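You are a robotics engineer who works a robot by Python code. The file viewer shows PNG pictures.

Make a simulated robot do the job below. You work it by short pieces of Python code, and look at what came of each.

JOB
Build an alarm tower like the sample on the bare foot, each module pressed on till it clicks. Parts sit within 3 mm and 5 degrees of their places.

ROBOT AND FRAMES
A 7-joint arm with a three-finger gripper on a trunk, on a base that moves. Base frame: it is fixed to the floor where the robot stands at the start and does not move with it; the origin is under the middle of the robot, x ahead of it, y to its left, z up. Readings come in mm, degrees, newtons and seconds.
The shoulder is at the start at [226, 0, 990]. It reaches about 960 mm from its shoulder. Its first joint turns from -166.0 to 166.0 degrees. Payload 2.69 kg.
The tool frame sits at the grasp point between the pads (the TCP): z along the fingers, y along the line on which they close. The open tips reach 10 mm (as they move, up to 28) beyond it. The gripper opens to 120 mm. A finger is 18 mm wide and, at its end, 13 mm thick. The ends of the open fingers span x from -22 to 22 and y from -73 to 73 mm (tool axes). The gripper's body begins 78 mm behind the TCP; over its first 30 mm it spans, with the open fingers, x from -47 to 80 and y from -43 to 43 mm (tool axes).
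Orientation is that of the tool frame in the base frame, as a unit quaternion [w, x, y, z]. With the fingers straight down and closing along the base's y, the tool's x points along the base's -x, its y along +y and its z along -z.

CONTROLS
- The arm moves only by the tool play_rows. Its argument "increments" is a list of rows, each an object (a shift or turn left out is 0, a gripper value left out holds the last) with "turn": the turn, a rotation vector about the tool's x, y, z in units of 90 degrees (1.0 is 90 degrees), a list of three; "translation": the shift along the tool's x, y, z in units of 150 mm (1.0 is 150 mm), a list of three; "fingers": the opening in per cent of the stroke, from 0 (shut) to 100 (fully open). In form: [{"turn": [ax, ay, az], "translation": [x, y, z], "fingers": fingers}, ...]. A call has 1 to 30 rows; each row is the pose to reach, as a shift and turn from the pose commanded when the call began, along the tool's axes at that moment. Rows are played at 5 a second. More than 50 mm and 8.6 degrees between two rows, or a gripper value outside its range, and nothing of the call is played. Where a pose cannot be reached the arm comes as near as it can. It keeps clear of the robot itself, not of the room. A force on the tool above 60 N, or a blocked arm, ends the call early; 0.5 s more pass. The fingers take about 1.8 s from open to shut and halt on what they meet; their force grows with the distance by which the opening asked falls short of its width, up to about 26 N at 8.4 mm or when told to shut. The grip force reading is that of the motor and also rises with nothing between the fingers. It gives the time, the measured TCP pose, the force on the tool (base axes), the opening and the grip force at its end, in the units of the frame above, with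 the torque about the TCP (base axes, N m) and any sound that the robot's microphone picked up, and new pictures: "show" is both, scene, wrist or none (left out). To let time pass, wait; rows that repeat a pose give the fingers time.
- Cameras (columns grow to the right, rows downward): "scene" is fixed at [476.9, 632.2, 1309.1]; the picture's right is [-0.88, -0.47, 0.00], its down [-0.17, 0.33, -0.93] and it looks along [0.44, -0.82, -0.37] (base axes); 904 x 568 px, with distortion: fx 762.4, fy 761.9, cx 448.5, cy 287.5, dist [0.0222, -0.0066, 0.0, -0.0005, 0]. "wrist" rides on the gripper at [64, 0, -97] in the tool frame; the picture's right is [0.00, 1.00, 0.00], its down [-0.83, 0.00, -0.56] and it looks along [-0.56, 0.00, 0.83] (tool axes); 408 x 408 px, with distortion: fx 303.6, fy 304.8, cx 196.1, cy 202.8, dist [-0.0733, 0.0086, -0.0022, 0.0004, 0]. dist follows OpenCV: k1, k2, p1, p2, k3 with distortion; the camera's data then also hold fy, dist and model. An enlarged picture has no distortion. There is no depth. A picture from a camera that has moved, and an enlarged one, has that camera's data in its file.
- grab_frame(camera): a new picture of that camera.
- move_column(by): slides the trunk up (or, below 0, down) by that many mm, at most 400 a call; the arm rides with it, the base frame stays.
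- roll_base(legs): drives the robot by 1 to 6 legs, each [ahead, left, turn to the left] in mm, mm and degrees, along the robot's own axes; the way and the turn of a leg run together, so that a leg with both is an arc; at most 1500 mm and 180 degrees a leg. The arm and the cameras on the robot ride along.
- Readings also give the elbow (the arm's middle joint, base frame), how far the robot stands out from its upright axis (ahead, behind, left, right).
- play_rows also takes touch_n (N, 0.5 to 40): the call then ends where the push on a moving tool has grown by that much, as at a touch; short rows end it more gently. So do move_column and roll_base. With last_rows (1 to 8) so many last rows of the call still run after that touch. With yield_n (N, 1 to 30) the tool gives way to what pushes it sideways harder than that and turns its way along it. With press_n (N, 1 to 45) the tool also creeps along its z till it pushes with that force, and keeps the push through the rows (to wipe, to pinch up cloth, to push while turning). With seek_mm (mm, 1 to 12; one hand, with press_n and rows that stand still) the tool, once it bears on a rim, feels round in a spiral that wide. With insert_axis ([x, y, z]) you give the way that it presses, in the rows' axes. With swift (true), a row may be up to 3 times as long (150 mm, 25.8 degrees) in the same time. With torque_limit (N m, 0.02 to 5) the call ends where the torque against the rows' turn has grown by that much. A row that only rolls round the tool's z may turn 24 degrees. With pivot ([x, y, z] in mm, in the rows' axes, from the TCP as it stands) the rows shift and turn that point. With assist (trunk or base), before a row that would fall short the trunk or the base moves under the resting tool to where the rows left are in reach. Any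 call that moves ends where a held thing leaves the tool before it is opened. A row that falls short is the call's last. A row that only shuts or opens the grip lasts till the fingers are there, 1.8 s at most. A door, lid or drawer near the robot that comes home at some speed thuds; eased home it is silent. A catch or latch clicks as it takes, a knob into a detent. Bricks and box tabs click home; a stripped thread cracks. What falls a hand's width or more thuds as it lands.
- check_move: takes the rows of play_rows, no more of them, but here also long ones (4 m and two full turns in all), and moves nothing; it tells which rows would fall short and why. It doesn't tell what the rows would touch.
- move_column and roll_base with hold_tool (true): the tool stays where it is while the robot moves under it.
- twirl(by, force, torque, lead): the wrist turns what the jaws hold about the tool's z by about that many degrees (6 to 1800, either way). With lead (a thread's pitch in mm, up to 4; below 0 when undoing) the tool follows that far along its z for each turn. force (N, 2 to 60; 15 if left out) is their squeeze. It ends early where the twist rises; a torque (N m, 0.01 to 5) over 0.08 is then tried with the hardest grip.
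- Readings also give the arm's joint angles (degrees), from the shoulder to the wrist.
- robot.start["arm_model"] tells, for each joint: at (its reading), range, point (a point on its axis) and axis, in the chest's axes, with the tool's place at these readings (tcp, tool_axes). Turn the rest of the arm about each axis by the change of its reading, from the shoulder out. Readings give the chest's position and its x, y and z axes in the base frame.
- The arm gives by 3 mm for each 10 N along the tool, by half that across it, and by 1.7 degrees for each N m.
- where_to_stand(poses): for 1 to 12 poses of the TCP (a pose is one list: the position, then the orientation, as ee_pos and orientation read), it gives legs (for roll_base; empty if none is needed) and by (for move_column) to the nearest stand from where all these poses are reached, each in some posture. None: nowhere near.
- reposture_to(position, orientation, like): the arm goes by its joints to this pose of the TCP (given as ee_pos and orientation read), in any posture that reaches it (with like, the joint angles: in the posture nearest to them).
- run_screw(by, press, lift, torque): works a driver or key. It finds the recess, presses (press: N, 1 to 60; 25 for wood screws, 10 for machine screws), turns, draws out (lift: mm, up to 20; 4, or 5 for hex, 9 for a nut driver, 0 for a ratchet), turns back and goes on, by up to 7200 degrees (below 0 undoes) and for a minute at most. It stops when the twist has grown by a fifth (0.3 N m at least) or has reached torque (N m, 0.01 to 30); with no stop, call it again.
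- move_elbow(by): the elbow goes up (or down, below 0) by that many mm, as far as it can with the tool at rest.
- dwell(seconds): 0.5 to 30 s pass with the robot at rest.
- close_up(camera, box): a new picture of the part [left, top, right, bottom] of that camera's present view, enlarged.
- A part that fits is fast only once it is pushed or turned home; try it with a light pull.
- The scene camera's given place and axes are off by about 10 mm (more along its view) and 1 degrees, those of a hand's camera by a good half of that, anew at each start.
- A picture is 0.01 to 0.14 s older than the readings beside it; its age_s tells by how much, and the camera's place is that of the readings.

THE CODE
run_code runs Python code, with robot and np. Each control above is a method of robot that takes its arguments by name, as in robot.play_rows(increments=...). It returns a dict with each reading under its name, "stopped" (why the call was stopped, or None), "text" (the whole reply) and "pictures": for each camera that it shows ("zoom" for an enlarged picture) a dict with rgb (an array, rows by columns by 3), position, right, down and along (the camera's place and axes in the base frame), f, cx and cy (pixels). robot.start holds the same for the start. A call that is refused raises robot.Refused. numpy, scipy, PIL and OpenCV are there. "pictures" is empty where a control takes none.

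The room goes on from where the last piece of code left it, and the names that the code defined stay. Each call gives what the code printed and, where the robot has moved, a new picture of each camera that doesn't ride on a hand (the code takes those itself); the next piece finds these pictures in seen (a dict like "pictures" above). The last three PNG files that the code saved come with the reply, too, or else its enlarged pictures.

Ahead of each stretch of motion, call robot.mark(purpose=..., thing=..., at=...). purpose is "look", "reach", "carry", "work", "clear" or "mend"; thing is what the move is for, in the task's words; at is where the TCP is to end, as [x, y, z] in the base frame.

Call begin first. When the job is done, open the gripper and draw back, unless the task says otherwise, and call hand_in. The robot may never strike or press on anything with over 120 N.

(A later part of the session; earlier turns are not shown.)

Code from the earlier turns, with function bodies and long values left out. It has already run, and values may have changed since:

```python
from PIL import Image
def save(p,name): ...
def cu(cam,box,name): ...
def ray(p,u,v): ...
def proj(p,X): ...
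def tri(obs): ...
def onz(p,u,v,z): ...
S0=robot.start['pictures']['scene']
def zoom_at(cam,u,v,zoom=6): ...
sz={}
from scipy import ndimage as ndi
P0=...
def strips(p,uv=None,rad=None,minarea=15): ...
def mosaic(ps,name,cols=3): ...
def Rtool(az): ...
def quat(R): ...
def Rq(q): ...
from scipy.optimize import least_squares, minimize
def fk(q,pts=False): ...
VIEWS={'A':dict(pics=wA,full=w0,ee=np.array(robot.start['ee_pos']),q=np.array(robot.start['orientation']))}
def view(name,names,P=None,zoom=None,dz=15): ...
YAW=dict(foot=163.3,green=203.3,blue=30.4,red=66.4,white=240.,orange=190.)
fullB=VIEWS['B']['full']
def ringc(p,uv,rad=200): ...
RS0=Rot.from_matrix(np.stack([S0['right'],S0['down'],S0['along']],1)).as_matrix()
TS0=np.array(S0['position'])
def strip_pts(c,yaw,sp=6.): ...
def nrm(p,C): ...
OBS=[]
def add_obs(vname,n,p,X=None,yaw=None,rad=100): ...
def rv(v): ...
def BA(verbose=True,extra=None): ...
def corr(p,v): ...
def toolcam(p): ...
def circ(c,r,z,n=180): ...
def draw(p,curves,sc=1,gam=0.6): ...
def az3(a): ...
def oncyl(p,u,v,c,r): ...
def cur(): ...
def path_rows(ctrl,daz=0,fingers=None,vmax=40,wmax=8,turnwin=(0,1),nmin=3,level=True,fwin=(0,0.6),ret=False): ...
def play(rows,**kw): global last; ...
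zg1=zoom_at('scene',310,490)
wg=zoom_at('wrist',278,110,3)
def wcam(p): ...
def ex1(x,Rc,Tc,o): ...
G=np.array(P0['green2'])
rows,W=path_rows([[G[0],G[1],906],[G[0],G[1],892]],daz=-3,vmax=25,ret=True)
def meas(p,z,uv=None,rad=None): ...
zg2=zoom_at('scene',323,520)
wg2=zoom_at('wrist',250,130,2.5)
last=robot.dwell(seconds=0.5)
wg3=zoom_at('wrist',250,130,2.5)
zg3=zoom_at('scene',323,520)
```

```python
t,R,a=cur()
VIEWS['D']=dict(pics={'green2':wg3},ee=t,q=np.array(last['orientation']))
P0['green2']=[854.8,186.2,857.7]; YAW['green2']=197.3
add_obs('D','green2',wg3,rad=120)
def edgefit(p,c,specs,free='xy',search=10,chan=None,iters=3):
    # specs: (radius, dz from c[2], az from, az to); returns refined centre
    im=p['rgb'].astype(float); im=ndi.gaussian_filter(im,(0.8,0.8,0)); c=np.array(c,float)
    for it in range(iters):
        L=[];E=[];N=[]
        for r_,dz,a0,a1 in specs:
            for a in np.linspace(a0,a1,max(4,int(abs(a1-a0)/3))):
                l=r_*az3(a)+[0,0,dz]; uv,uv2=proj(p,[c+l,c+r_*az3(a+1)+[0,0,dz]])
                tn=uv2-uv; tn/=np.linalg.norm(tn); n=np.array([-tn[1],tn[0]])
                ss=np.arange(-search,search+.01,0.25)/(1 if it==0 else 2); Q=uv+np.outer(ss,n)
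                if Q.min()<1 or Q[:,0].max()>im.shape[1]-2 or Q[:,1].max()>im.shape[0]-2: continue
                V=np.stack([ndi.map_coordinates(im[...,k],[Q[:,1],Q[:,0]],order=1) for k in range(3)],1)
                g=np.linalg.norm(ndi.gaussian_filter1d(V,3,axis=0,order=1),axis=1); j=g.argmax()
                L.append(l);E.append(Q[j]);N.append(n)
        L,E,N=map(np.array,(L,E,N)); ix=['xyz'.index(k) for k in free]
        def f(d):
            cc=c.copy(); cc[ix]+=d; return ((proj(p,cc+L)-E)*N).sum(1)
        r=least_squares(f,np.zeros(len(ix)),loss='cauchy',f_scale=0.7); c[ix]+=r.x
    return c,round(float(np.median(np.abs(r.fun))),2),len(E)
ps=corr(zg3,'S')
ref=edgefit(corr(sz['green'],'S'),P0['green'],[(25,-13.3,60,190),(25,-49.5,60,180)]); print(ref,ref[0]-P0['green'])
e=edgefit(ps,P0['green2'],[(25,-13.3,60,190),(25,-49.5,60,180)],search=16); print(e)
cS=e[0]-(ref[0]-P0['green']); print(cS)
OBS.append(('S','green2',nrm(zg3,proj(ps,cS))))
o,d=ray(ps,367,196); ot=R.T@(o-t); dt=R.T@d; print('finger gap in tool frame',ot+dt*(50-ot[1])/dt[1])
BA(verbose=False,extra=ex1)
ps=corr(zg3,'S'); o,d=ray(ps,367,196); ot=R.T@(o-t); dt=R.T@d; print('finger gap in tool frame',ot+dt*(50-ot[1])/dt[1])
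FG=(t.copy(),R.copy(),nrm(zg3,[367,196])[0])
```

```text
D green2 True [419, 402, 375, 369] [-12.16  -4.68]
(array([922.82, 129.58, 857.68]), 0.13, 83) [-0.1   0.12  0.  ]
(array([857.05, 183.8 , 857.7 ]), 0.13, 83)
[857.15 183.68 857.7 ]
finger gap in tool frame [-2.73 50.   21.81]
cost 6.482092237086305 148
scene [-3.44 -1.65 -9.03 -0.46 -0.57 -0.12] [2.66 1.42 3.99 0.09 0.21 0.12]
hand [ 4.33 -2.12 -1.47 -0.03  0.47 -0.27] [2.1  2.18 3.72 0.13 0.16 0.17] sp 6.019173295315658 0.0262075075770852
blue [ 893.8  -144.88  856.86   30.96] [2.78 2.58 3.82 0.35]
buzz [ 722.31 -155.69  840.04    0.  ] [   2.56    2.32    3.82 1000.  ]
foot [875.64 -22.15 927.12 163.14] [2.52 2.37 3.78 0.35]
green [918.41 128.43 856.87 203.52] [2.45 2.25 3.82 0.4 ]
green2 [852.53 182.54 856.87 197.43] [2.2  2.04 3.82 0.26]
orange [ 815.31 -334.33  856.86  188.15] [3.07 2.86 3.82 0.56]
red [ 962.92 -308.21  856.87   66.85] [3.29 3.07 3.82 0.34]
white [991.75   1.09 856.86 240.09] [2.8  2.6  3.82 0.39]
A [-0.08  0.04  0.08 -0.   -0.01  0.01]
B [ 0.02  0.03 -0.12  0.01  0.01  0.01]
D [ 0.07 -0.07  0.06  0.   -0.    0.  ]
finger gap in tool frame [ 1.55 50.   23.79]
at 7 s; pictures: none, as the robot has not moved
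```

```python
def ex2(x,Rc,Tc,o):
    out=[(o['green2'][2]-o['green'][2])/0.1]
    Rs=RS0@rv(x[3:6]); ts=TS0+x[0:3]; t,R,n=FG
    ot=R.T@(ts-t); dt=R.T@Rs@np.r_[n,1]; X=ot+dt*(50-ot[1])/dt[1]
    out.append(X[0]/0.6)
    # open finger tips in the wrist picture lie symmetric about y=0
    pc=corr(fullB,(Rc,Tc)); ys=[]
    for uv in [((162+.5)/3-.5,(568+.5)/3-.5),((1009+.5)/3-.5,(574+.5)/3-.5)]: ys.append(onz(pc,*uv,10))
    out.append((ys[0][1]+ys[1][1])/2/0.6)
    return out
BA(verbose=False,extra=ex2)
G=np.array(P0['green2']); ZT=G[2]-60.4
tgt=[G[0],G[1],ZT+37]
robot.mark(purpose='reach',thing='green module',at=[float(v) for v in tgt])
rows,W=path_rows([[G[0],G[1],891],[G[0],G[1],860],tgt],vmax=18,ret=True); print(W)
play(rows)
def inhand(show='ih.png',zguess=None):
    full=robot.grab_frame(camera='wrist')['pictures']['wrist']
    uv=proj(toolcam(full),[0,0,-23])[0]
    p=toolcam(zoom_at('wrist',*uv,2.5))
    C,a=strips(p)
    mosaic([full,p],show,2)
    if len(C)<4: print('no strips',a); return None
    X=np.array([onz(p,*c,-23) for c in C]); d=X[3]-X[0]
    x0=np.r_[X.mean(0),np.degrees(np.arctan2(d[1],d[0]))-90]
    r=least_squares(lambda x:(proj(p,strip_pts(x[:3],x[3],6.0))-C).ravel(),x0)
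    print('in hand (tool frame) top',r.x[:3],'yaw',r.x[3]%180,'res',np.abs(r.fun).max(),a)
    if zguess is not None: print(' at z',zguess,np.mean([onz(p,*c,zguess) for c in C],0))
    return r.x,full,p
ih0=inhand(zguess=cur()[0][2]-G[2])
```

```text
cost 6.893887895112955 150
scene [-3.63 -0.89 -9.09 -0.47 -0.67 -0.18] [2.47 1.11 3.96 0.09 0.17 0.11]
hand [ 3.04 -0.94 -1.54 -0.01  0.54 -0.36] [0.85 0.68 3.72 0.12 0.13 0.13] sp 6.0168149117550405 0.022557076562587552
blue [ 894.92 -142.97  856.94   31.07] [1.17 0.96 3.8  0.32]
buzz [ 723.52 -154.12  840.17    0.  ] [   1.04    0.85    3.77 1000.  ]
foot [876.54 -20.33 927.17 163.26] [0.86 0.78 3.76 0.32]
green [918.95 130.27 856.95 203.63] [0.83 0.76 3.8  0.38]
green2 [852.96 184.26 856.96 197.54] [0.7  0.62 3.8  0.23]
orange [ 816.86 -332.57  856.94  188.26] [1.54 1.62 3.8  0.54]
red [ 964.3  -306.06  856.95   66.97] [1.75 1.45 3.8  0.32]
white [992.52   3.15 856.93 240.2 ] [1.12 0.96 3.8  0.37]
A [-0.11 -0.05  0.1  -0.01 -0.01  0.01]
B [-0.03  0.17 -0.15  0.03  0.01  0.02]
D [ 0.18 -0.08  0.06 -0.   -0.01 -0.  ]
[[869.86 169.39 892.22 212.05]
 [861.03 177.16 889.36 212.05]
 [853.27 183.98 879.06 212.05]
 [852.96 184.26 863.92 212.05]
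 [852.96 184.26 848.74 212.05]
 [852.96 184.26 838.62 212.05]
 [852.96 184.26 833.56 212.05]]
t: 8.2
ee_pos: [853.1, 183.0, 833.2]
orientation: [0.0, -0.275, 0.961, 0.002]
ft_force: [-0.3, 0.4, -0.5]
ft_torque: [0.0, 0.01, 0.01]
opening: 79.1
grasp_force: 0.0
joint angles: [-81.5, 97.7, 84.4, 105.1, 81.2, 93.4, 123.8]
elbow: [510.7, 299.3, 1039.9]
joints allow a turn about the tool's z of: [40.0, -220.0]
trunk travel left (down, up): [-567.0, 46.0]
robot x, y, heading: [200.3, -48.7, -0.1]
stands out: [703.0, 306.0, 414.0, 306.0]
chest position: [322.7, -49.6, 992.1]
chest axes: [[1.0, 0.0, 0.0], [0.0, 1.0, 0.0], [0.0, 0.0, 1.0]]
az 211.94 tilt [-0.06  0.22]
in hand (tool frame) top [ -0.75   0.64 -23.84] yaw 14.402519996172357 res 0.03699225172789511 [771, 748, 732, 718]
 at z -23.7607792280877 [ -0.82   0.64 -23.76]
at 8 s; pictures: scene, ih.png
```

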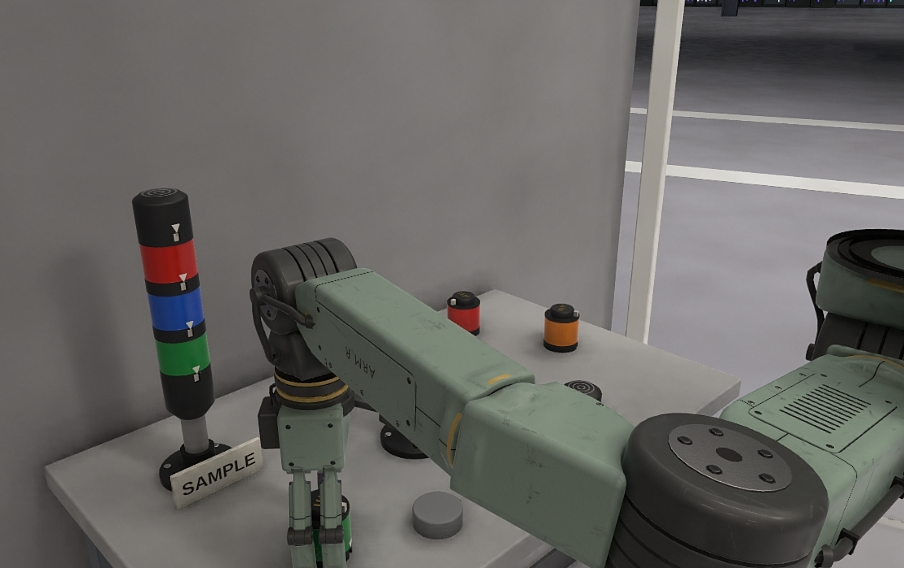

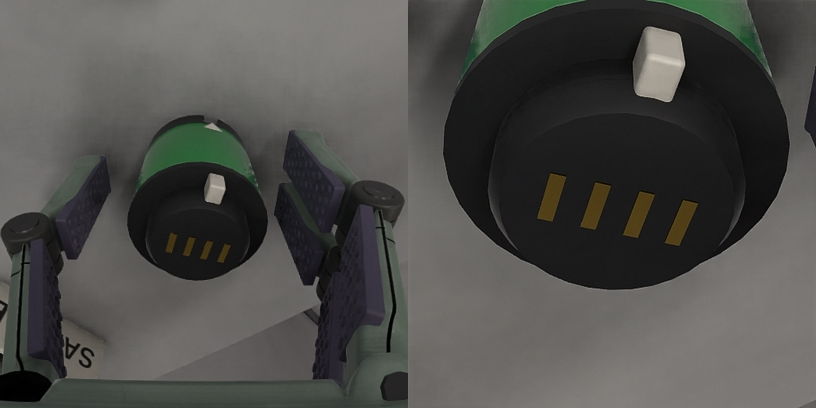

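```python
VIEWS['E']=dict(pics={'green2':ih0[2]},ee=cur()[0],q=np.array(last['orientation']))
add_obs('E','green2',wcam(ih0[2]),rad=150)
play([dict(fingers=0)])
ih1=inhand(zguess=cur()[0][2]-G[2])
```

```text
E green2 True [771, 748, 732, 718] [-4.99  1.31]
t: 9.6
ee_pos: [853.0, 183.1, 833.2]
orientation: [0.001, -0.276, 0.961, 0.003]
ft_force: [0.5, 0.3, 0.4]
mean force: [0.27, -0.04, 0.04]
ft_torque: [0.0, 0.01, 0.02]
opening: 49.2
grasp_force: 26.0
joint angles: [-81.5, 97.7, 84.4, 105.1, 81.2, 93.4, 123.7]
elbow: [510.7, 299.3, 1039.9]
joints allow a turn about the tool's z of: [40.0, -220.0]
trunk travel left (down, up): [-567.0, 46.0]
robot x, y, heading: [200.3, -48.7, -0.1]
stands out: [703.0, 306.0, 414.0, 306.0]
chest position: [322.7, -49.6, 992.1]
chest axes: [[1.0, 0.0, 0.0], [0.0, 1.0, 0.0], [0.0, 0.0, 1.0]]
az 212.05 tilt [0.02 0.36]
in hand (tool frame) top [ -0.61   0.01 -23.99] yaw 14.555661613045602 res 0.07406893004556991 [800, 777, 758, 748]
 at z -23.7607792280877 [ -0.82   0.01 -23.76]
at 10 s; pictures: scene, ih.png
```

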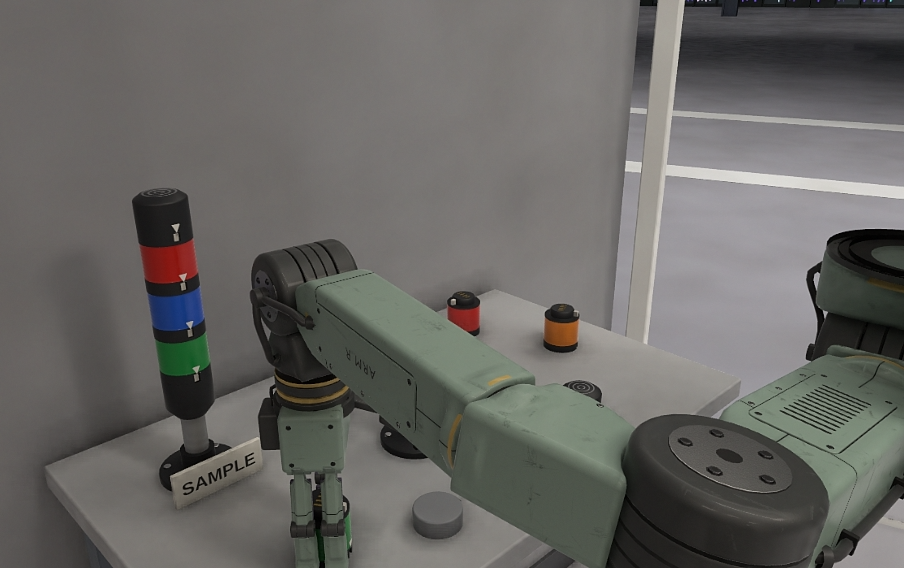

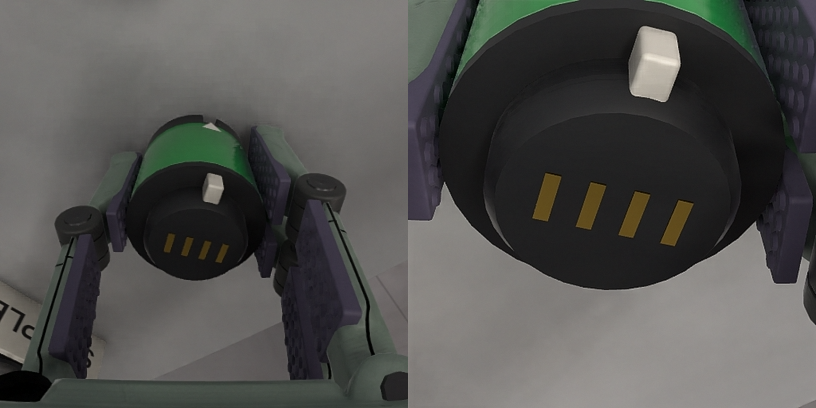

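```python
BA(verbose=False,extra=ex2)
F=np.array(P0['foot']); FY=YAW['foot']
def place_pose(h,level,up=0):
    az=FY+h[3]; top=F+[0,0,50*level+up]
    return top-Rtool(az)@np.array(h[:3]),az
h=np.array([-0.75,0.0,-23.85,14.55])
tp,taz=place_pose(h,1,30)
robot.mark(purpose='carry',thing='green module',at=[float(v) for v in place_pose(h,1)[0]])
p0,_,a0=cur()
rows,W=path_rows([[p0[0],p0[1],960],[tp[0],tp[1],1020],tp],daz=taz-a0,vmax=36,turnwin=(0.08,0.85),ret=True); print(W)
print(robot.check_move(increments=rows)['text'])
play(rows)
ih2=inhand(zguess=-23.85)
uv=proj(toolcam(ih2[1]),[22,3,55])[0]
wf=zoom_at('wrist',*uv,3.2)
pw=wcam(wf)
def keypts(c,yaw,zs):
    a=az3(yaw); b=az3(yaw+90); out=[]
    for z in (zs,zs+8):
        for s in np.linspace(0,1,6):
            out+=[np.r_[c[:2],z]+a*(17.5+6*s)+b*2.5,np.r_[c[:2],z]+a*(17.5+6*s)-b*2.5,np.r_[c[:2],z]+a*23.5+b*(5*s-2.5)]
    return np.array(out)
Image.fromarray(draw(pw,[circ(F,25,F[2]-10.3),circ(F,16,F[2]-.3),keypts(F,FY,F[2]-10.3)],2)).save('o1.png')
```

```text
cost 7.893173186672295 160
scene [-3.56 -0.79 -9.25 -0.45 -0.66 -0.16] [2.36 0.95 3.95 0.09 0.17 0.1 ]
hand [ 3.19 -0.73 -1.49 -0.03  0.48 -0.35] [0.75 0.66 3.71 0.11 0.12 0.13] sp 6.01667179138761 0.020614815466602644
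blue [ 894.98 -143.25  856.87   31.05] [1.14 0.9  3.75 0.32]
buzz [ 723.5  -154.28  840.08   -0.  ] [   1.      0.81    3.75 1000.  ]
foot [876.58 -20.52 927.13 163.24] [0.85 0.76 3.74 0.32]
green [919.11 130.05 856.87 203.62] [0.81 0.73 3.75 0.37]
green2 [853.1  184.1  856.88 197.43] [0.67 0.59 3.75 0.19]
orange [ 816.83 -332.87  856.87  188.24] [1.48 1.46 3.75 0.54]
red [ 964.4  -306.54  856.88   66.93] [1.68 1.31 3.75 0.31]
white [992.67   2.84 856.86 240.18] [1.09 0.92 3.75 0.37]
A [-0.11 -0.01  0.09  0.01 -0.    0.01]
B [ 0.    0.14 -0.14  0.03  0.01  0.01]
D [ 0.41 -0.25  0.05  0.   -0.01 -0.03]
E [-0.27  0.16  0.02 -0.03 -0.01  0.03]
[[ 853.04  182.78  847.03  212.05]
 [ 853.35  179.99  874.54  209.8 ]
 [ 854.31  171.43  907.97  204.97]
 [ 856.07  155.75  938.65  200.13]
 [ 858.68  132.45  963.92  195.3 ]
 [ 861.96  103.21  981.89  190.46]
 [ 865.6    70.71  993.02  185.62]
 [ 869.36   37.22 1000.75  180.79]
 [ 873.19    3.03 1003.17  177.79]
 [ 875.48  -17.32  994.16  177.79]
 [ 875.83  -20.49  983.28  177.79]]
every row is in reach
t: 12.4
ee_pos: [875.5, -20.3, 983.9]
orientation: [0.001, 0.022, 1.0, 0.0]
ft_force: [-0.7, 0.4, 0.3]
ft_torque: [-0.01, 0.01, 0.01]
opening: 49.2
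grasp_force: 25.5
joint angles: [-59.5, 110.4, 71.3, 102.2, 65.6, 102.5, 133.7]
elbow: [622.8, 223.9, 1125.1]
joints allow a turn about the tool's z of: [40.0, -310.0]
trunk travel left (down, up): [-567.0, 46.0]
robot x, y, heading: [200.3, -48.7, -0.1]
stands out: [729.0, 306.0, 342.0, 306.0]
chest position: [324.1, -49.1, 989.7]
chest axes: [[1.0, 0.0, 0.0], [0.0, 1.0, 0.0], [0.0, 0.0, 1.0]]
az 177.48 tilt [ 0.11 -0.  ]
in hand (tool frame) top [ -0.52   0.1  -23.95] yaw 14.628993192894358 res 0.06716172083048377 [808, 786, 771, 759]
 at z -23.85 [ -0.61   0.11 -23.85]
at 12 s; pictures: scene, ih.png, o1.png
```

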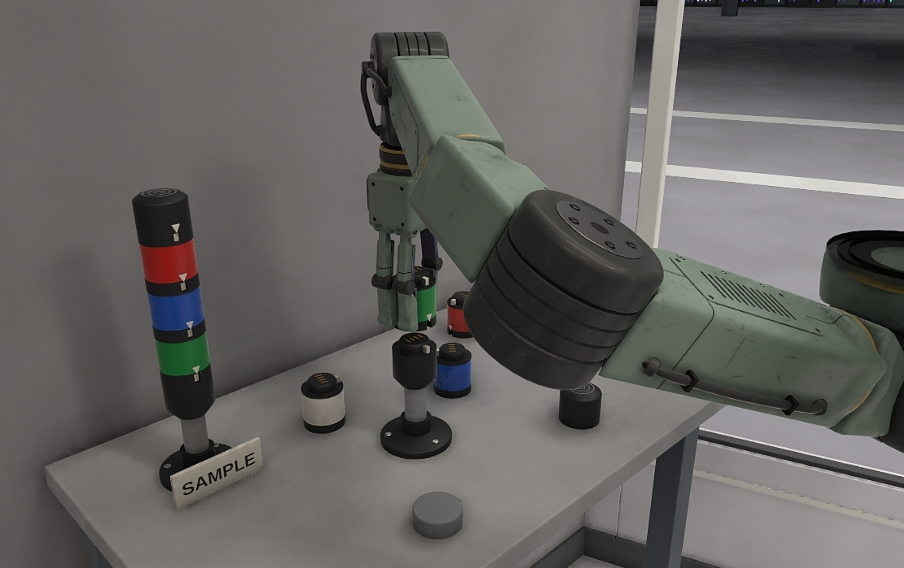

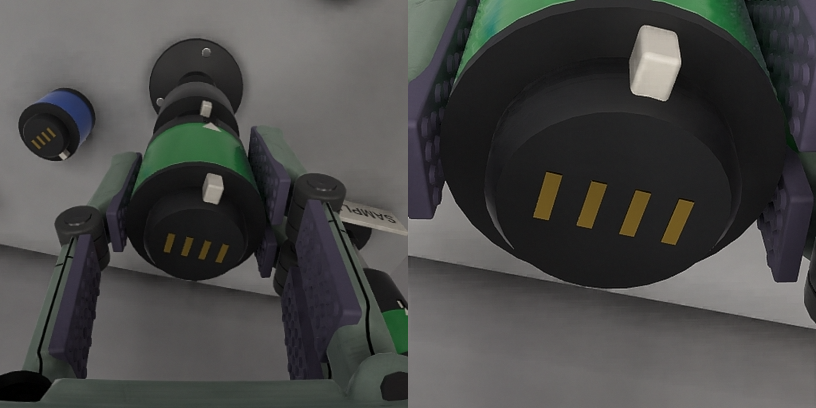

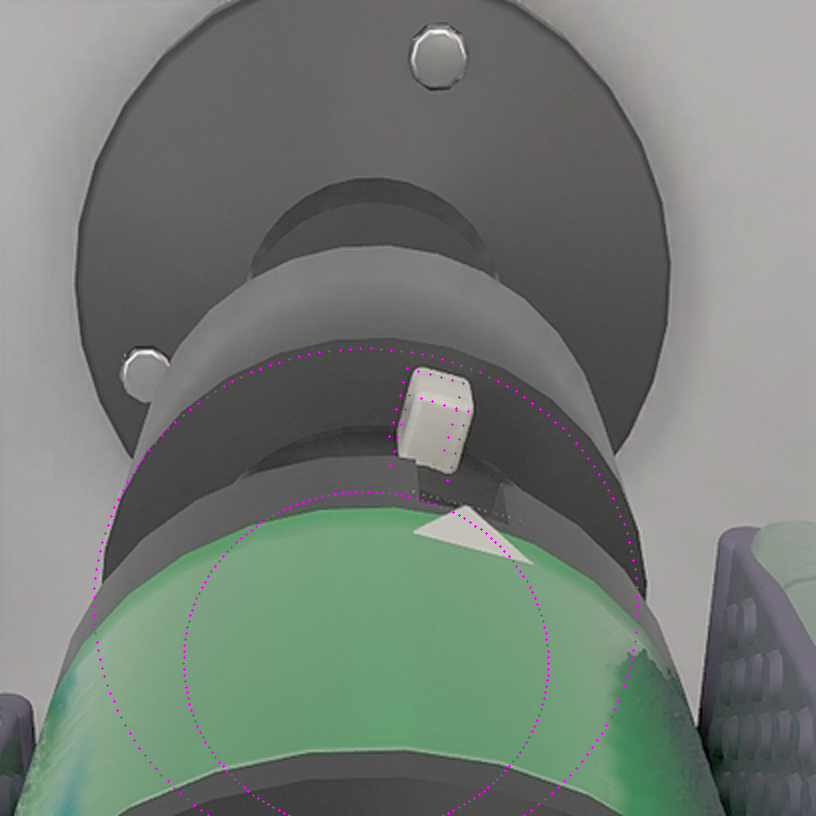

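```python
view('F',['blue'],dz=8)
add_obs('F','blue',wcam(VIEWS['F']['pics']['blue']))
BA(verbose=False,extra=ex2)
F=np.array(P0['foot']); FY=YAW['foot']
ih2=inhand(zguess=-23.85)
t,R,a=cur(); pw=wcam(wf)
ef=edgefit(pw,F,[(25,-10.3,105,250)],search=8); print('foot by wrist',ef,ef[0]-F)
top=t+R@ih2[0][:3]; print('held top',top,'yaw',a-ih2[0][3]%180)
eh=edgefit(pw,top,[(25,-49.4,180,225),(25,-49.4,130,148),(25,-60.4,176,225)],search=6); print('held bottom by wrist',eh)
zs=zoom_at('scene',414,330); ps=corr(zs,'S')
es=edgefit(ps,top,[(25,-49.4,135,195),(25,-60.4,60,150)],search=8); print('held bottom by scene',es)
meas(ps,F[2],proj(ps,F)[0],100)
Image.fromarray(draw(ps,[circ(F,25,F[2]-10.3,90),circ(top,25,top[2]-60.4,90),keypts(F,FY,F[2]-10.3)],1)).save('o1.png')
```

```text
F ['blue'] [ 811.6  -18.5 1081.8] [0.04, 0.9992, -0.0005] [0.5575, -0.0227, -0.83]
F blue True [303, 344, 328, 338] [ 3.43 -5.49]
cost 13.498789665141318 170
scene [-2.78 -0.98 -9.34 -0.49 -0.63 -0.2 ] [2.05 0.94 3.95 0.08 0.14 0.1 ]
hand [ 2.81 -0.55 -1.31 -0.    0.5  -0.4 ] [0.7  0.65 3.71 0.11 0.1  0.11] sp 6.004959020538195 0.0186386559054424
blue [ 894.65 -142.41  856.76   31.24] [0.93 0.75 3.75 0.21]
buzz [ 723.45 -153.61  840.06   -0.  ] [   0.9     0.69    3.75 1000.  ]
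foot [876.4  -19.91 926.94 163.27] [0.77 0.67 3.73 0.31]
green [918.78 130.55 856.77 203.59] [0.75 0.66 3.75 0.36]
green2 [853.04 184.39 856.78 197.49] [0.65 0.56 3.75 0.18]
orange [ 816.64 -331.89  856.76  188.23] [1.23 1.31 3.75 0.53]
red [ 963.94 -305.34  856.77   66.99] [1.34 1.05 3.75 0.31]
white [992.18   3.56 856.75 240.18] [0.92 0.81 3.75 0.36]
A [-0.08  0.01  0.04  0.04  0.01  0.  ]
B [-0.09  0.3  -0.25  0.08  0.05  0.01]
D [ 0.28 -0.23 -0.04 -0.   -0.01 -0.03]
E [-0.38  0.13 -0.04 -0.02 -0.02  0.03]
F [ 0.28 -0.21  0.3  -0.08 -0.05  0.01]
in hand (tool frame) top [ -0.85   0.36 -23.76] yaw 14.463402179371151 res 0.01911296782375871 [810, 780, 764, 752]
 at z -23.85 [ -0.77   0.36 -23.85]
foot by wrist (array([876.02, -19.57, 926.94]), 0.13, 48) [-0.39  0.35  0.  ]
held top [ 876.32  -19.98 1007.67] yaw 163.01598760904344
held bottom by wrist (array([ 876.33,  -20.08, 1007.67]), 0.14, 37)
held bottom by scene (array([ 876.24,  -19.44, 1007.67]), 0.14, 50)
[249, 252, 247, 242] [876.38 -19.85 926.94] len 18.12 yaw 163.25 age 0.113
at 12 s; pictures: v_F.png, ih.png, o1.png
```

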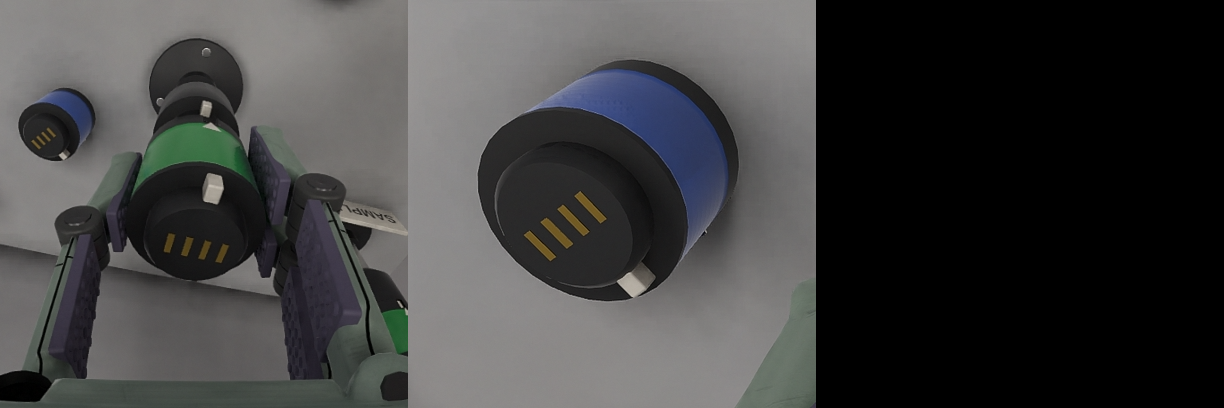

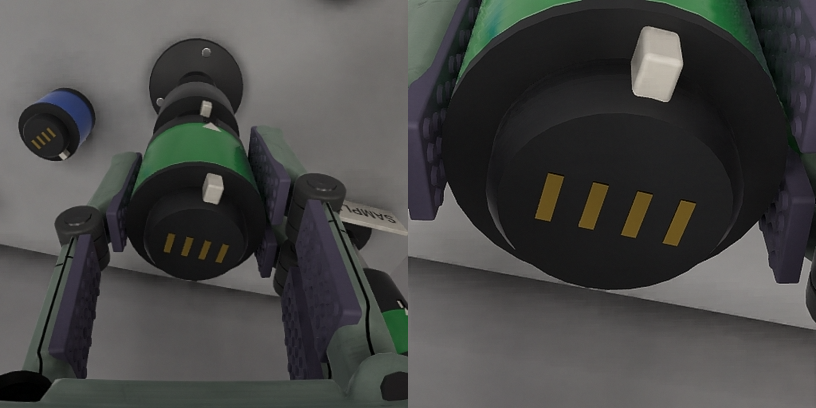

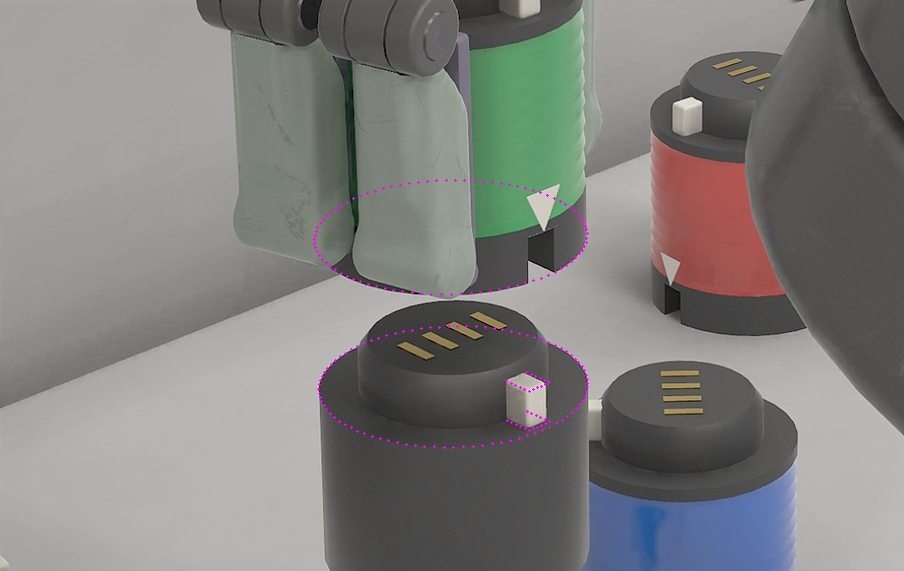

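```python
t,R,a=cur()
zfin=t[2]-(top[2]-(F[2]+50))
tgt=[t[0]-0.2,t[1]+0.3,zfin-1]
robot.mark(purpose='work',thing='green module',at=[float(tgt[0]),float(tgt[1]),float(zfin)])
rows,W=path_rows([[tgt[0],tgt[1],t[2]-10],tgt],daz=0.25,vmax=4,level=False,turnwin=(0,.5),ret=True); print(W[:,2],zfin)
play(rows,touch_n=6)
ih3=inhand(zguess=-23.8)
zs=zoom_at('scene',414,340); save(zs,'o1.png')
```

```text
[982.35 979.26 975.39 971.52 967.65 963.78 959.91 956.04 953.46 952.17] 953.1734375822003
t: 14.6
ee_pos: [875.5, -19.1, 954.8]
orientation: [0.002, 0.018, 1.0, 0.0]
ft_force: [0.6, -0.4, 4.4]
ft_torque: [0.3, 0.04, -0.03]
opening: 49.2
grasp_force: 25.9
joint angles: [-60.1, 108.2, 73.5, 105.0, 67.9, 100.2, 132.4]
elbow: [622.5, 226.8, 1112.5]
joints allow a turn about the tool's z of: [40.0, -310.0]
trunk travel left (down, up): [-567.0, 46.0]
robot x, y, heading: [200.3, -48.7, -0.1]
stands out: [728.0, 306.0, 348.0, 306.0]
chest position: [323.9, -49.1, 989.8]
chest axes: [[1.0, 0.0, 0.0003], [0.0, 1.0, 0.0], [-0.0003, 0.0, 1.0]]
heard: snap
az 177.94 tilt [ 0.23 -0.  ]
in hand (tool frame) top [ -0.82   0.35 -23.79] yaw 14.510378935829625 res 0.0682836623187768 [794, 769, 754, 745]
 at z -23.8 [ -0.81   0.35 -23.8 ]
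at 15 s; pictures: scene, ih.png, o1.png
```

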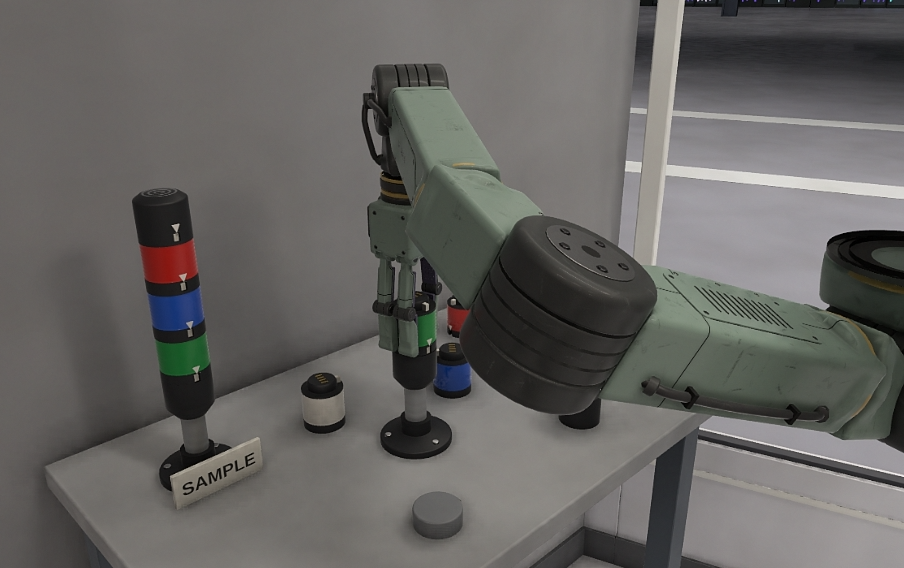

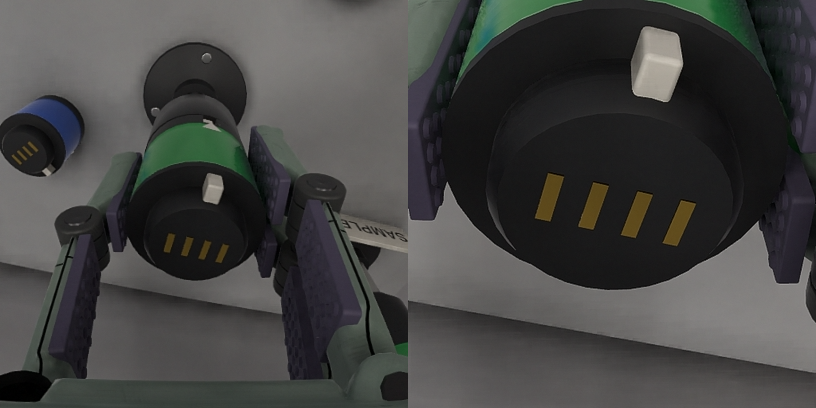

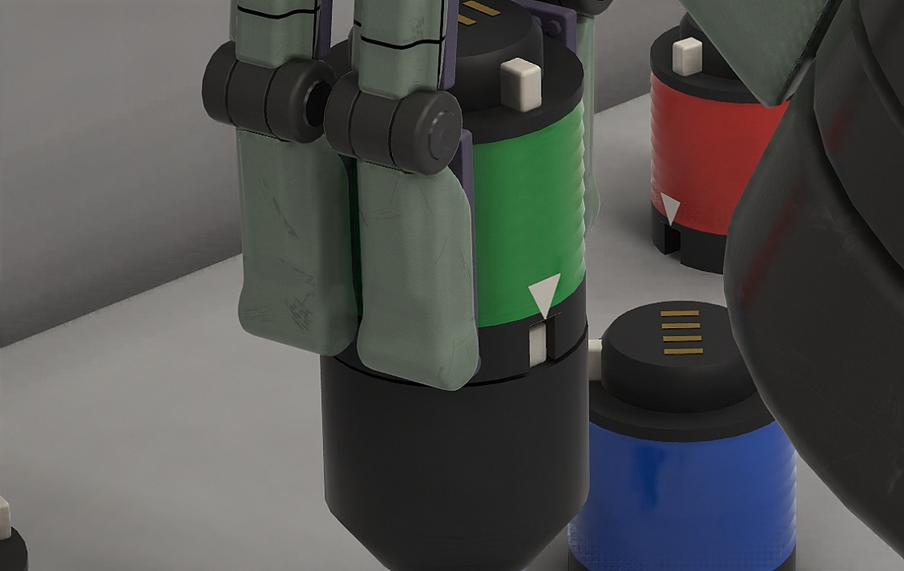

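```python
play([{}]*5,press_n=20)
ih3=inhand(zguess=-23.8)
zs=zoom_at('scene',414,340); save(zs,'o1.png')
```

```text
t: 15.9
ee_pos: [874.8, -19.2, 954.0]
orientation: [0.007, 0.019, 1.0, 0.001]
ft_force: [1.7, 1.7, 18.4]
mean force: [1.6, 0.54, 16.21]
ft_torque: [0.1, -0.11, -0.06]
opening: 49.2
grasp_force: 25.9
joint angles: [-60.1, 108.1, 73.5, 105.4, 68.3, 99.9, 132.2]
elbow: [621.7, 229.0, 1109.6]
joints allow a turn about the tool's z of: [40.0, -310.0]
trunk travel left (down, up): [-567.0, 46.0]
robot x, y, heading: [200.3, -48.7, -0.1]
stands out: [727.0, 306.0, 348.0, 306.0]
chest position: [322.7, -50.1, 989.6]
chest axes: [[1.0, 0.0, 0.0013], [0.0, 1.0, 0.0], [-0.0013, 0.0, 1.0]]
az 177.82 tilt [0.8 0.1]
in hand (tool frame) top [ -1.41   0.32 -23.76] yaw 14.304515541144093 res 0.05308314471798781 [799, 768, 754, 743]
 at z -23.8 [ -1.38   0.32 -23.8 ]
at 16 s; pictures: scene, ih.png, o1.png
```

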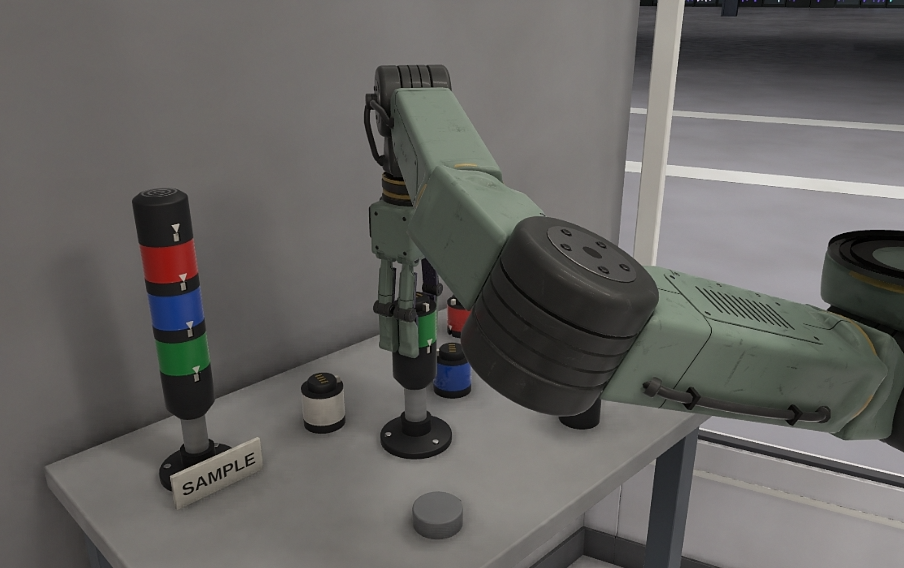

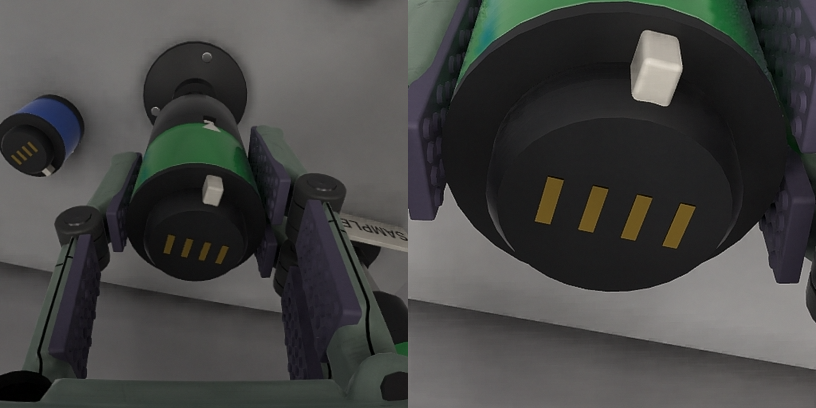

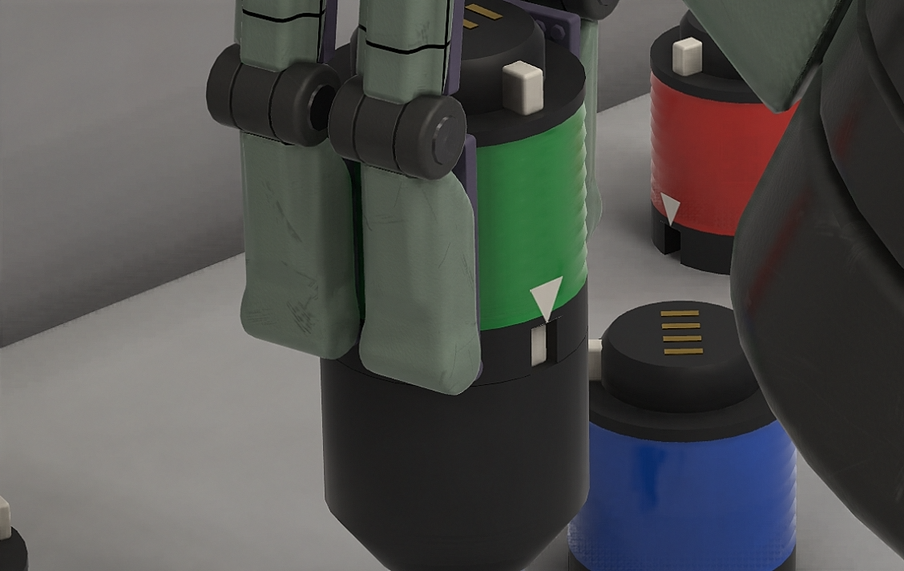

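```python
def up(mm): return dict(translation=[0,0,-mm/150])
play([up(3.5),up(6),up(7.2),up(7.2),up(7.2)])
ih3=inhand(zguess=-23.8)
zs=zoom_at('scene',414,340); save(zs,'o1.png')
```

```text
t: 17.0
ee_pos: [874.9, -19.2, 954.0]
orientation: [0.003, 0.017, 1.0, 0.0]
ft_force: [0.4, -0.8, 2.6]
mean force: [1.04, -0.2, 2.06]
ft_torque: [0.07, -0.09, 0.0]
opening: 49.2
grasp_force: 25.4
joint angles: [-60.1, 108.2, 73.5, 105.2, 68.1, 100.2, 132.3]
elbow: [621.6, 228.1, 1111.5]
joints allow a turn about the tool's z of: [40.0, -310.0]
trunk travel left (down, up): [-567.0, 46.0]
robot x, y, heading: [200.3, -48.7, -0.1]
stands out: [728.0, 306.0, 348.0, 306.0]
chest position: [323.5, -50.1, 989.6]
chest axes: [[1.0, -0.0001, 0.0002], [0.0001, 1.0, 0.0], [-0.0002, 0.0, 1.0]]
az 178.05 tilt [ 0.34 -0.01]
in hand (tool frame) top [ -1.1    0.29 -23.81] yaw 14.493907430586844 res 0.03534266131055119 [803, 780, 764, 750]
 at z -23.8 [ -1.11   0.29 -23.8 ]
at 17 s; pictures: scene, ih.png, o1.png
```

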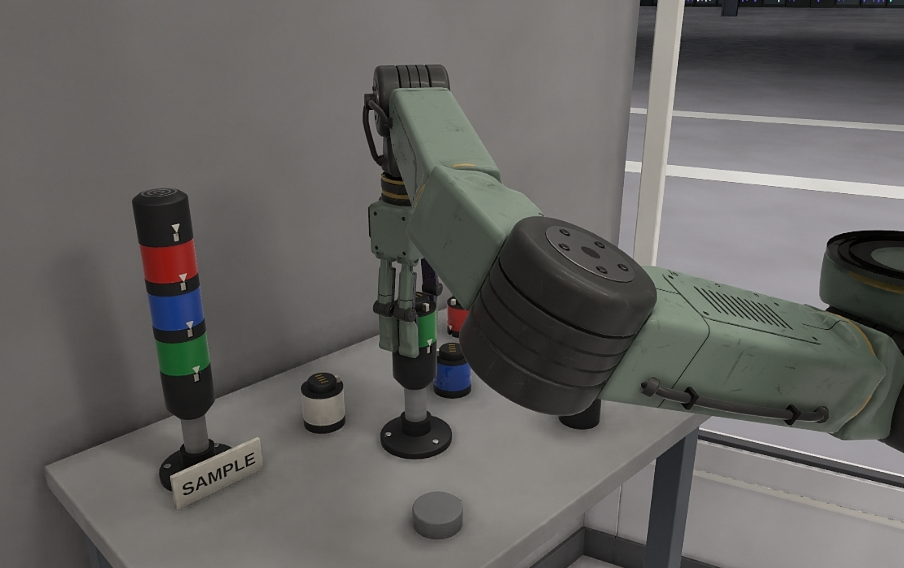

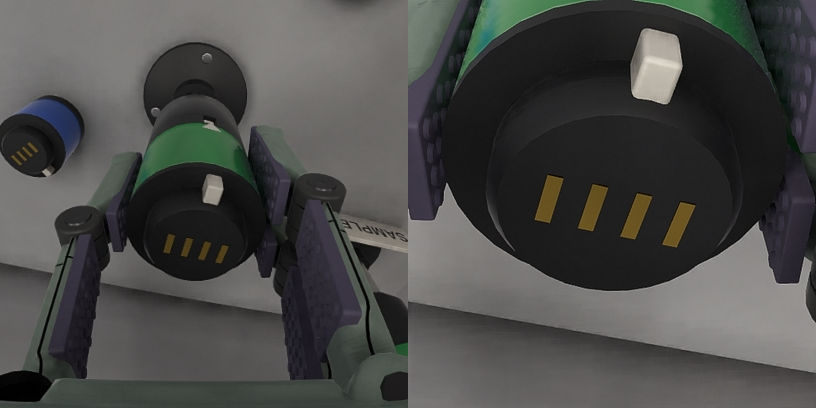

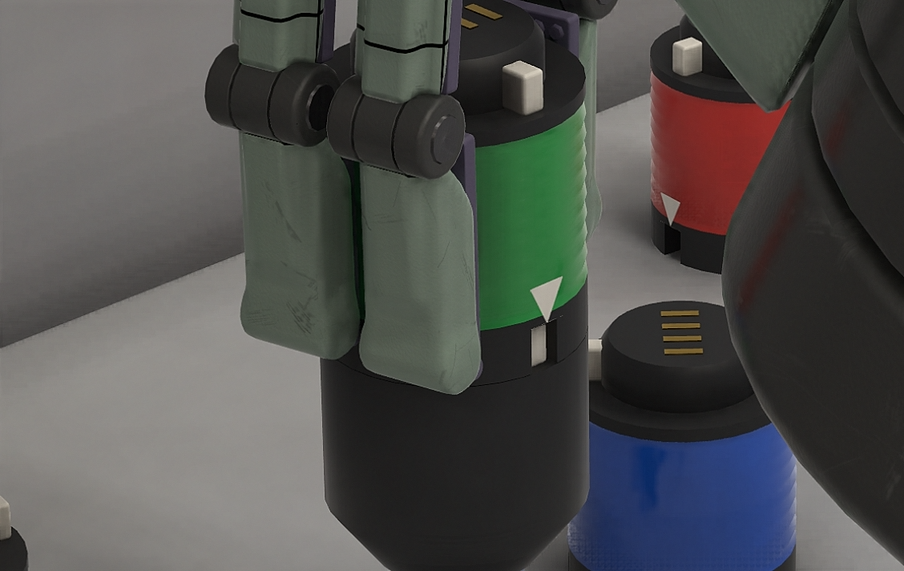

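```python
play([up(2),up(3.2),up(3.2),up(3.2)])
ih3=inhand(zguess=-23.8)
zs=zoom_at('scene',414,340); save(zs,'o1.png')
```

```text
t: 17.9
ee_pos: [875.0, -19.2, 954.0]
orientation: [0.002, 0.017, 1.0, 0.0]
ft_force: [-1.0, 1.4, -5.6]
mean force: [-0.63, -0.39, -5.1]
ft_torque: [0.05, -0.02, 0.0]
opening: 49.2
grasp_force: 25.4
joint angles: [-60.0, 108.2, 73.5, 105.1, 68.0, 100.3, 132.3]
elbow: [621.6, 228.1, 1111.5]
joints allow a turn about the tool's z of: [40.0, -310.0]
trunk travel left (down, up): [-567.0, 46.0]
robot x, y, heading: [200.3, -48.7, -0.1]
stands out: [728.0, 306.0, 348.0, 306.0]
chest position: [323.8, -50.0, 989.5]
chest axes: [[1.0, 0.0, -0.0004], [0.0, 1.0, 0.0], [0.0004, 0.0, 1.0]]
az 178.05 tilt [ 0.23 -0.  ]
in hand (tool frame) top [ -0.93   0.28 -23.82] yaw 14.53286117517073 res 0.04357582578975894 [800, 779, 761, 753]
 at z -23.8 [ -0.94   0.28 -23.8 ]
at 18 s; pictures: scene, ih.png, o1.png
```

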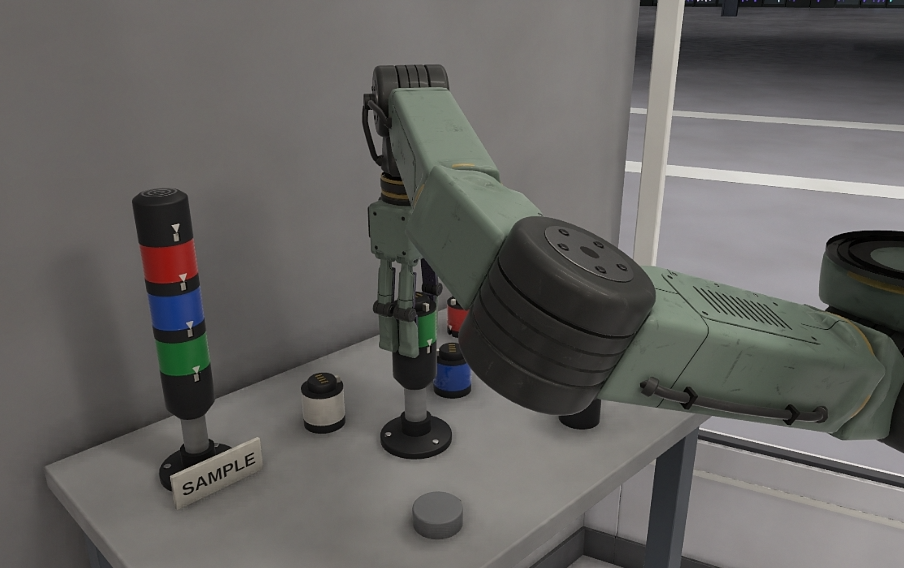

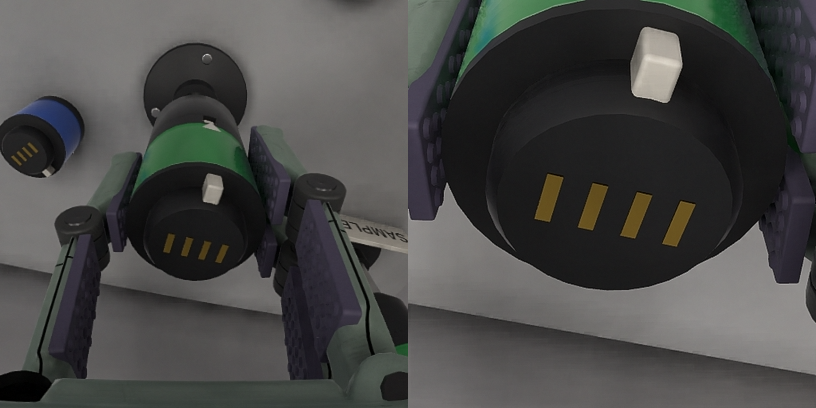

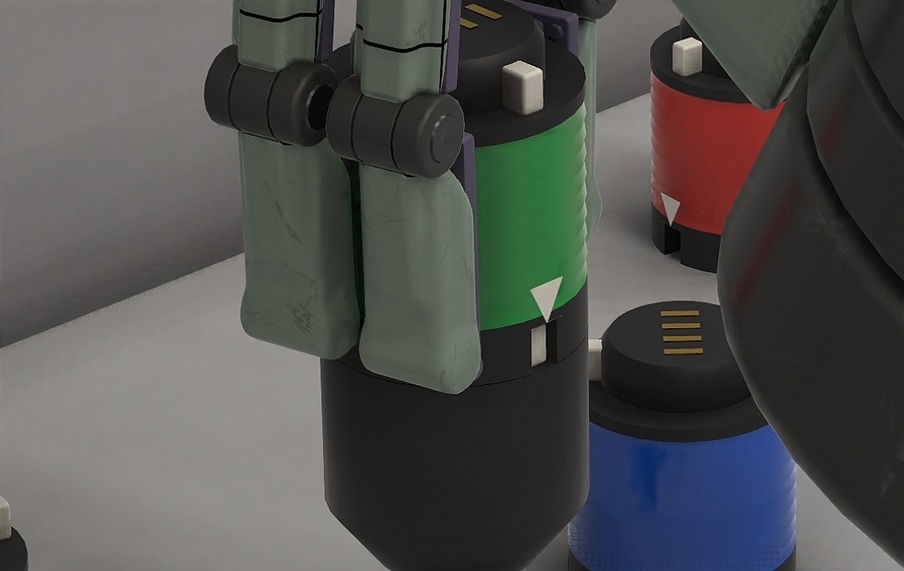

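```python
t,R,a=cur()
TOP1=t+R@ih3[0][:3]; Y1=a-ih3[0][3]%180; print(TOP1,Y1)
B=np.array(P0['blue'])
rows,W=path_rows([[t[0],t[1],1035],[B[0],B[1],1035],[B[0],B[1],897]],daz=3,vmax=32,turnwin=(0.2,0.9),ret=True); print(W)
rows=[dict(fingers=66)]+rows
print(robot.check_move(increments=rows)['text'])
robot.mark(purpose='clear',thing='green module',at=[float(t[0]),float(t[1]),float(t[2])])
play(rows[:1])
t,R,a=cur()
rows=path_rows([[t[0],t[1],1035],[B[0],B[1],1035],[B[0],B[1],897]],daz=3,vmax=32,turnwin=(0.2,0.9))
robot.mark(purpose='reach',thing='blue module',at=[float(B[0]),float(B[1]),833.5])
play(rows)
view('G',['blue','red','buzz'],dz=8)
add_obs('G','blue',wcam(VIEWS['G']['pics']['blue']))
meas(wcam(VIEWS['G']['pics']['blue']),B[2])
```

```text
[875.84 -18.95 977.82] 163.5192621638718
[[ 875.06  -19.59  966.34  178.05]
 [ 875.67  -23.38  990.7   178.05]
 [ 877.87  -37.19 1017.89  178.22]
 [ 882.02  -63.2  1033.06  178.69]
 [ 886.83  -93.41 1033.39  179.15]
 [ 890.75 -117.98 1016.08  179.62]
 [ 892.91 -131.54  988.6   180.08]
 [ 894.01 -138.38  958.55  180.55]
 [ 894.51 -141.54  927.85  181.01]
 [ 894.63 -142.32  907.29  181.05]
 [ 894.65 -142.41  897.    181.05]]
every row is in reach
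t: 19.3
ee_pos: [875.0, -19.2, 954.1]
orientation: [0.002, 0.017, 1.0, -0.001]
ft_force: [0.5, -0.2, 0.0]
mean force: [0.03, 0.11, -0.26]
ft_torque: [-0.03, 0.01, -0.01]
opening: 79.3
grasp_force: 0.0
joint angles: [-60.0, 108.2, 73.5, 105.0, 68.0, 100.3, 132.3]
elbow: [621.6, 228.1, 1111.5]
joints allow a turn about the tool's z of: [40.0, -310.0]
trunk travel left (down, up): [-567.0, 46.0]
robot x, y, heading: [200.3, -48.7, -0.1]
stands out: [728.0, 306.0, 348.0, 306.0]
chest position: [323.6, -50.0, 989.6]
chest axes: [[1.0, 0.0, 0.0], [0.0, 1.0, 0.0], [0.0, 0.0, 1.0]]
az 178.05 tilt [ 0.23 -0.12]
t: 22.0
ee_pos: [894.4, -143.8, 898.8]
orientation: [-0.003, -0.007, 1.0, 0.002]
ft_force: [0.4, -0.8, -0.4]
ft_torque: [0.0, 0.0, 0.02]
opening: 79.3
grasp_force: 0.0
joint angles: [-43.0, 108.2, 82.8, 103.4, 70.6, 92.8, 117.2]
elbow: [694.3, 156.8, 1104.9]
joints allow a turn about the tool's z of: [50.0, -290.0]
trunk travel left (down, up): [-567.0, 46.0]
robot x, y, heading: [200.3, -48.7, -0.1]
stands out: [746.0, 306.0, 306.0, 306.0]
chest position: [323.5, -50.0, 989.3]
chest axes: [[1.0, 0.0, 0.0], [0.0, 1.0, 0.0], [0.0, 0.0, 1.0]]
az 180.8 tilt [-0.35  0.23]
G ['blue'] [ 829.5 -143.6  995.8] [-0.0186, 0.9998, 0.0031] [0.5543, 0.0128, -0.8322]
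G blue True [338, 326, 320, 315] [-0.25  1.05]
[338, 326, 320, 315] [ 894.96 -142.53  856.76] len 18.16 yaw 31.2 age 0.051
at 22 s; pictures: scene, v_G.png
```

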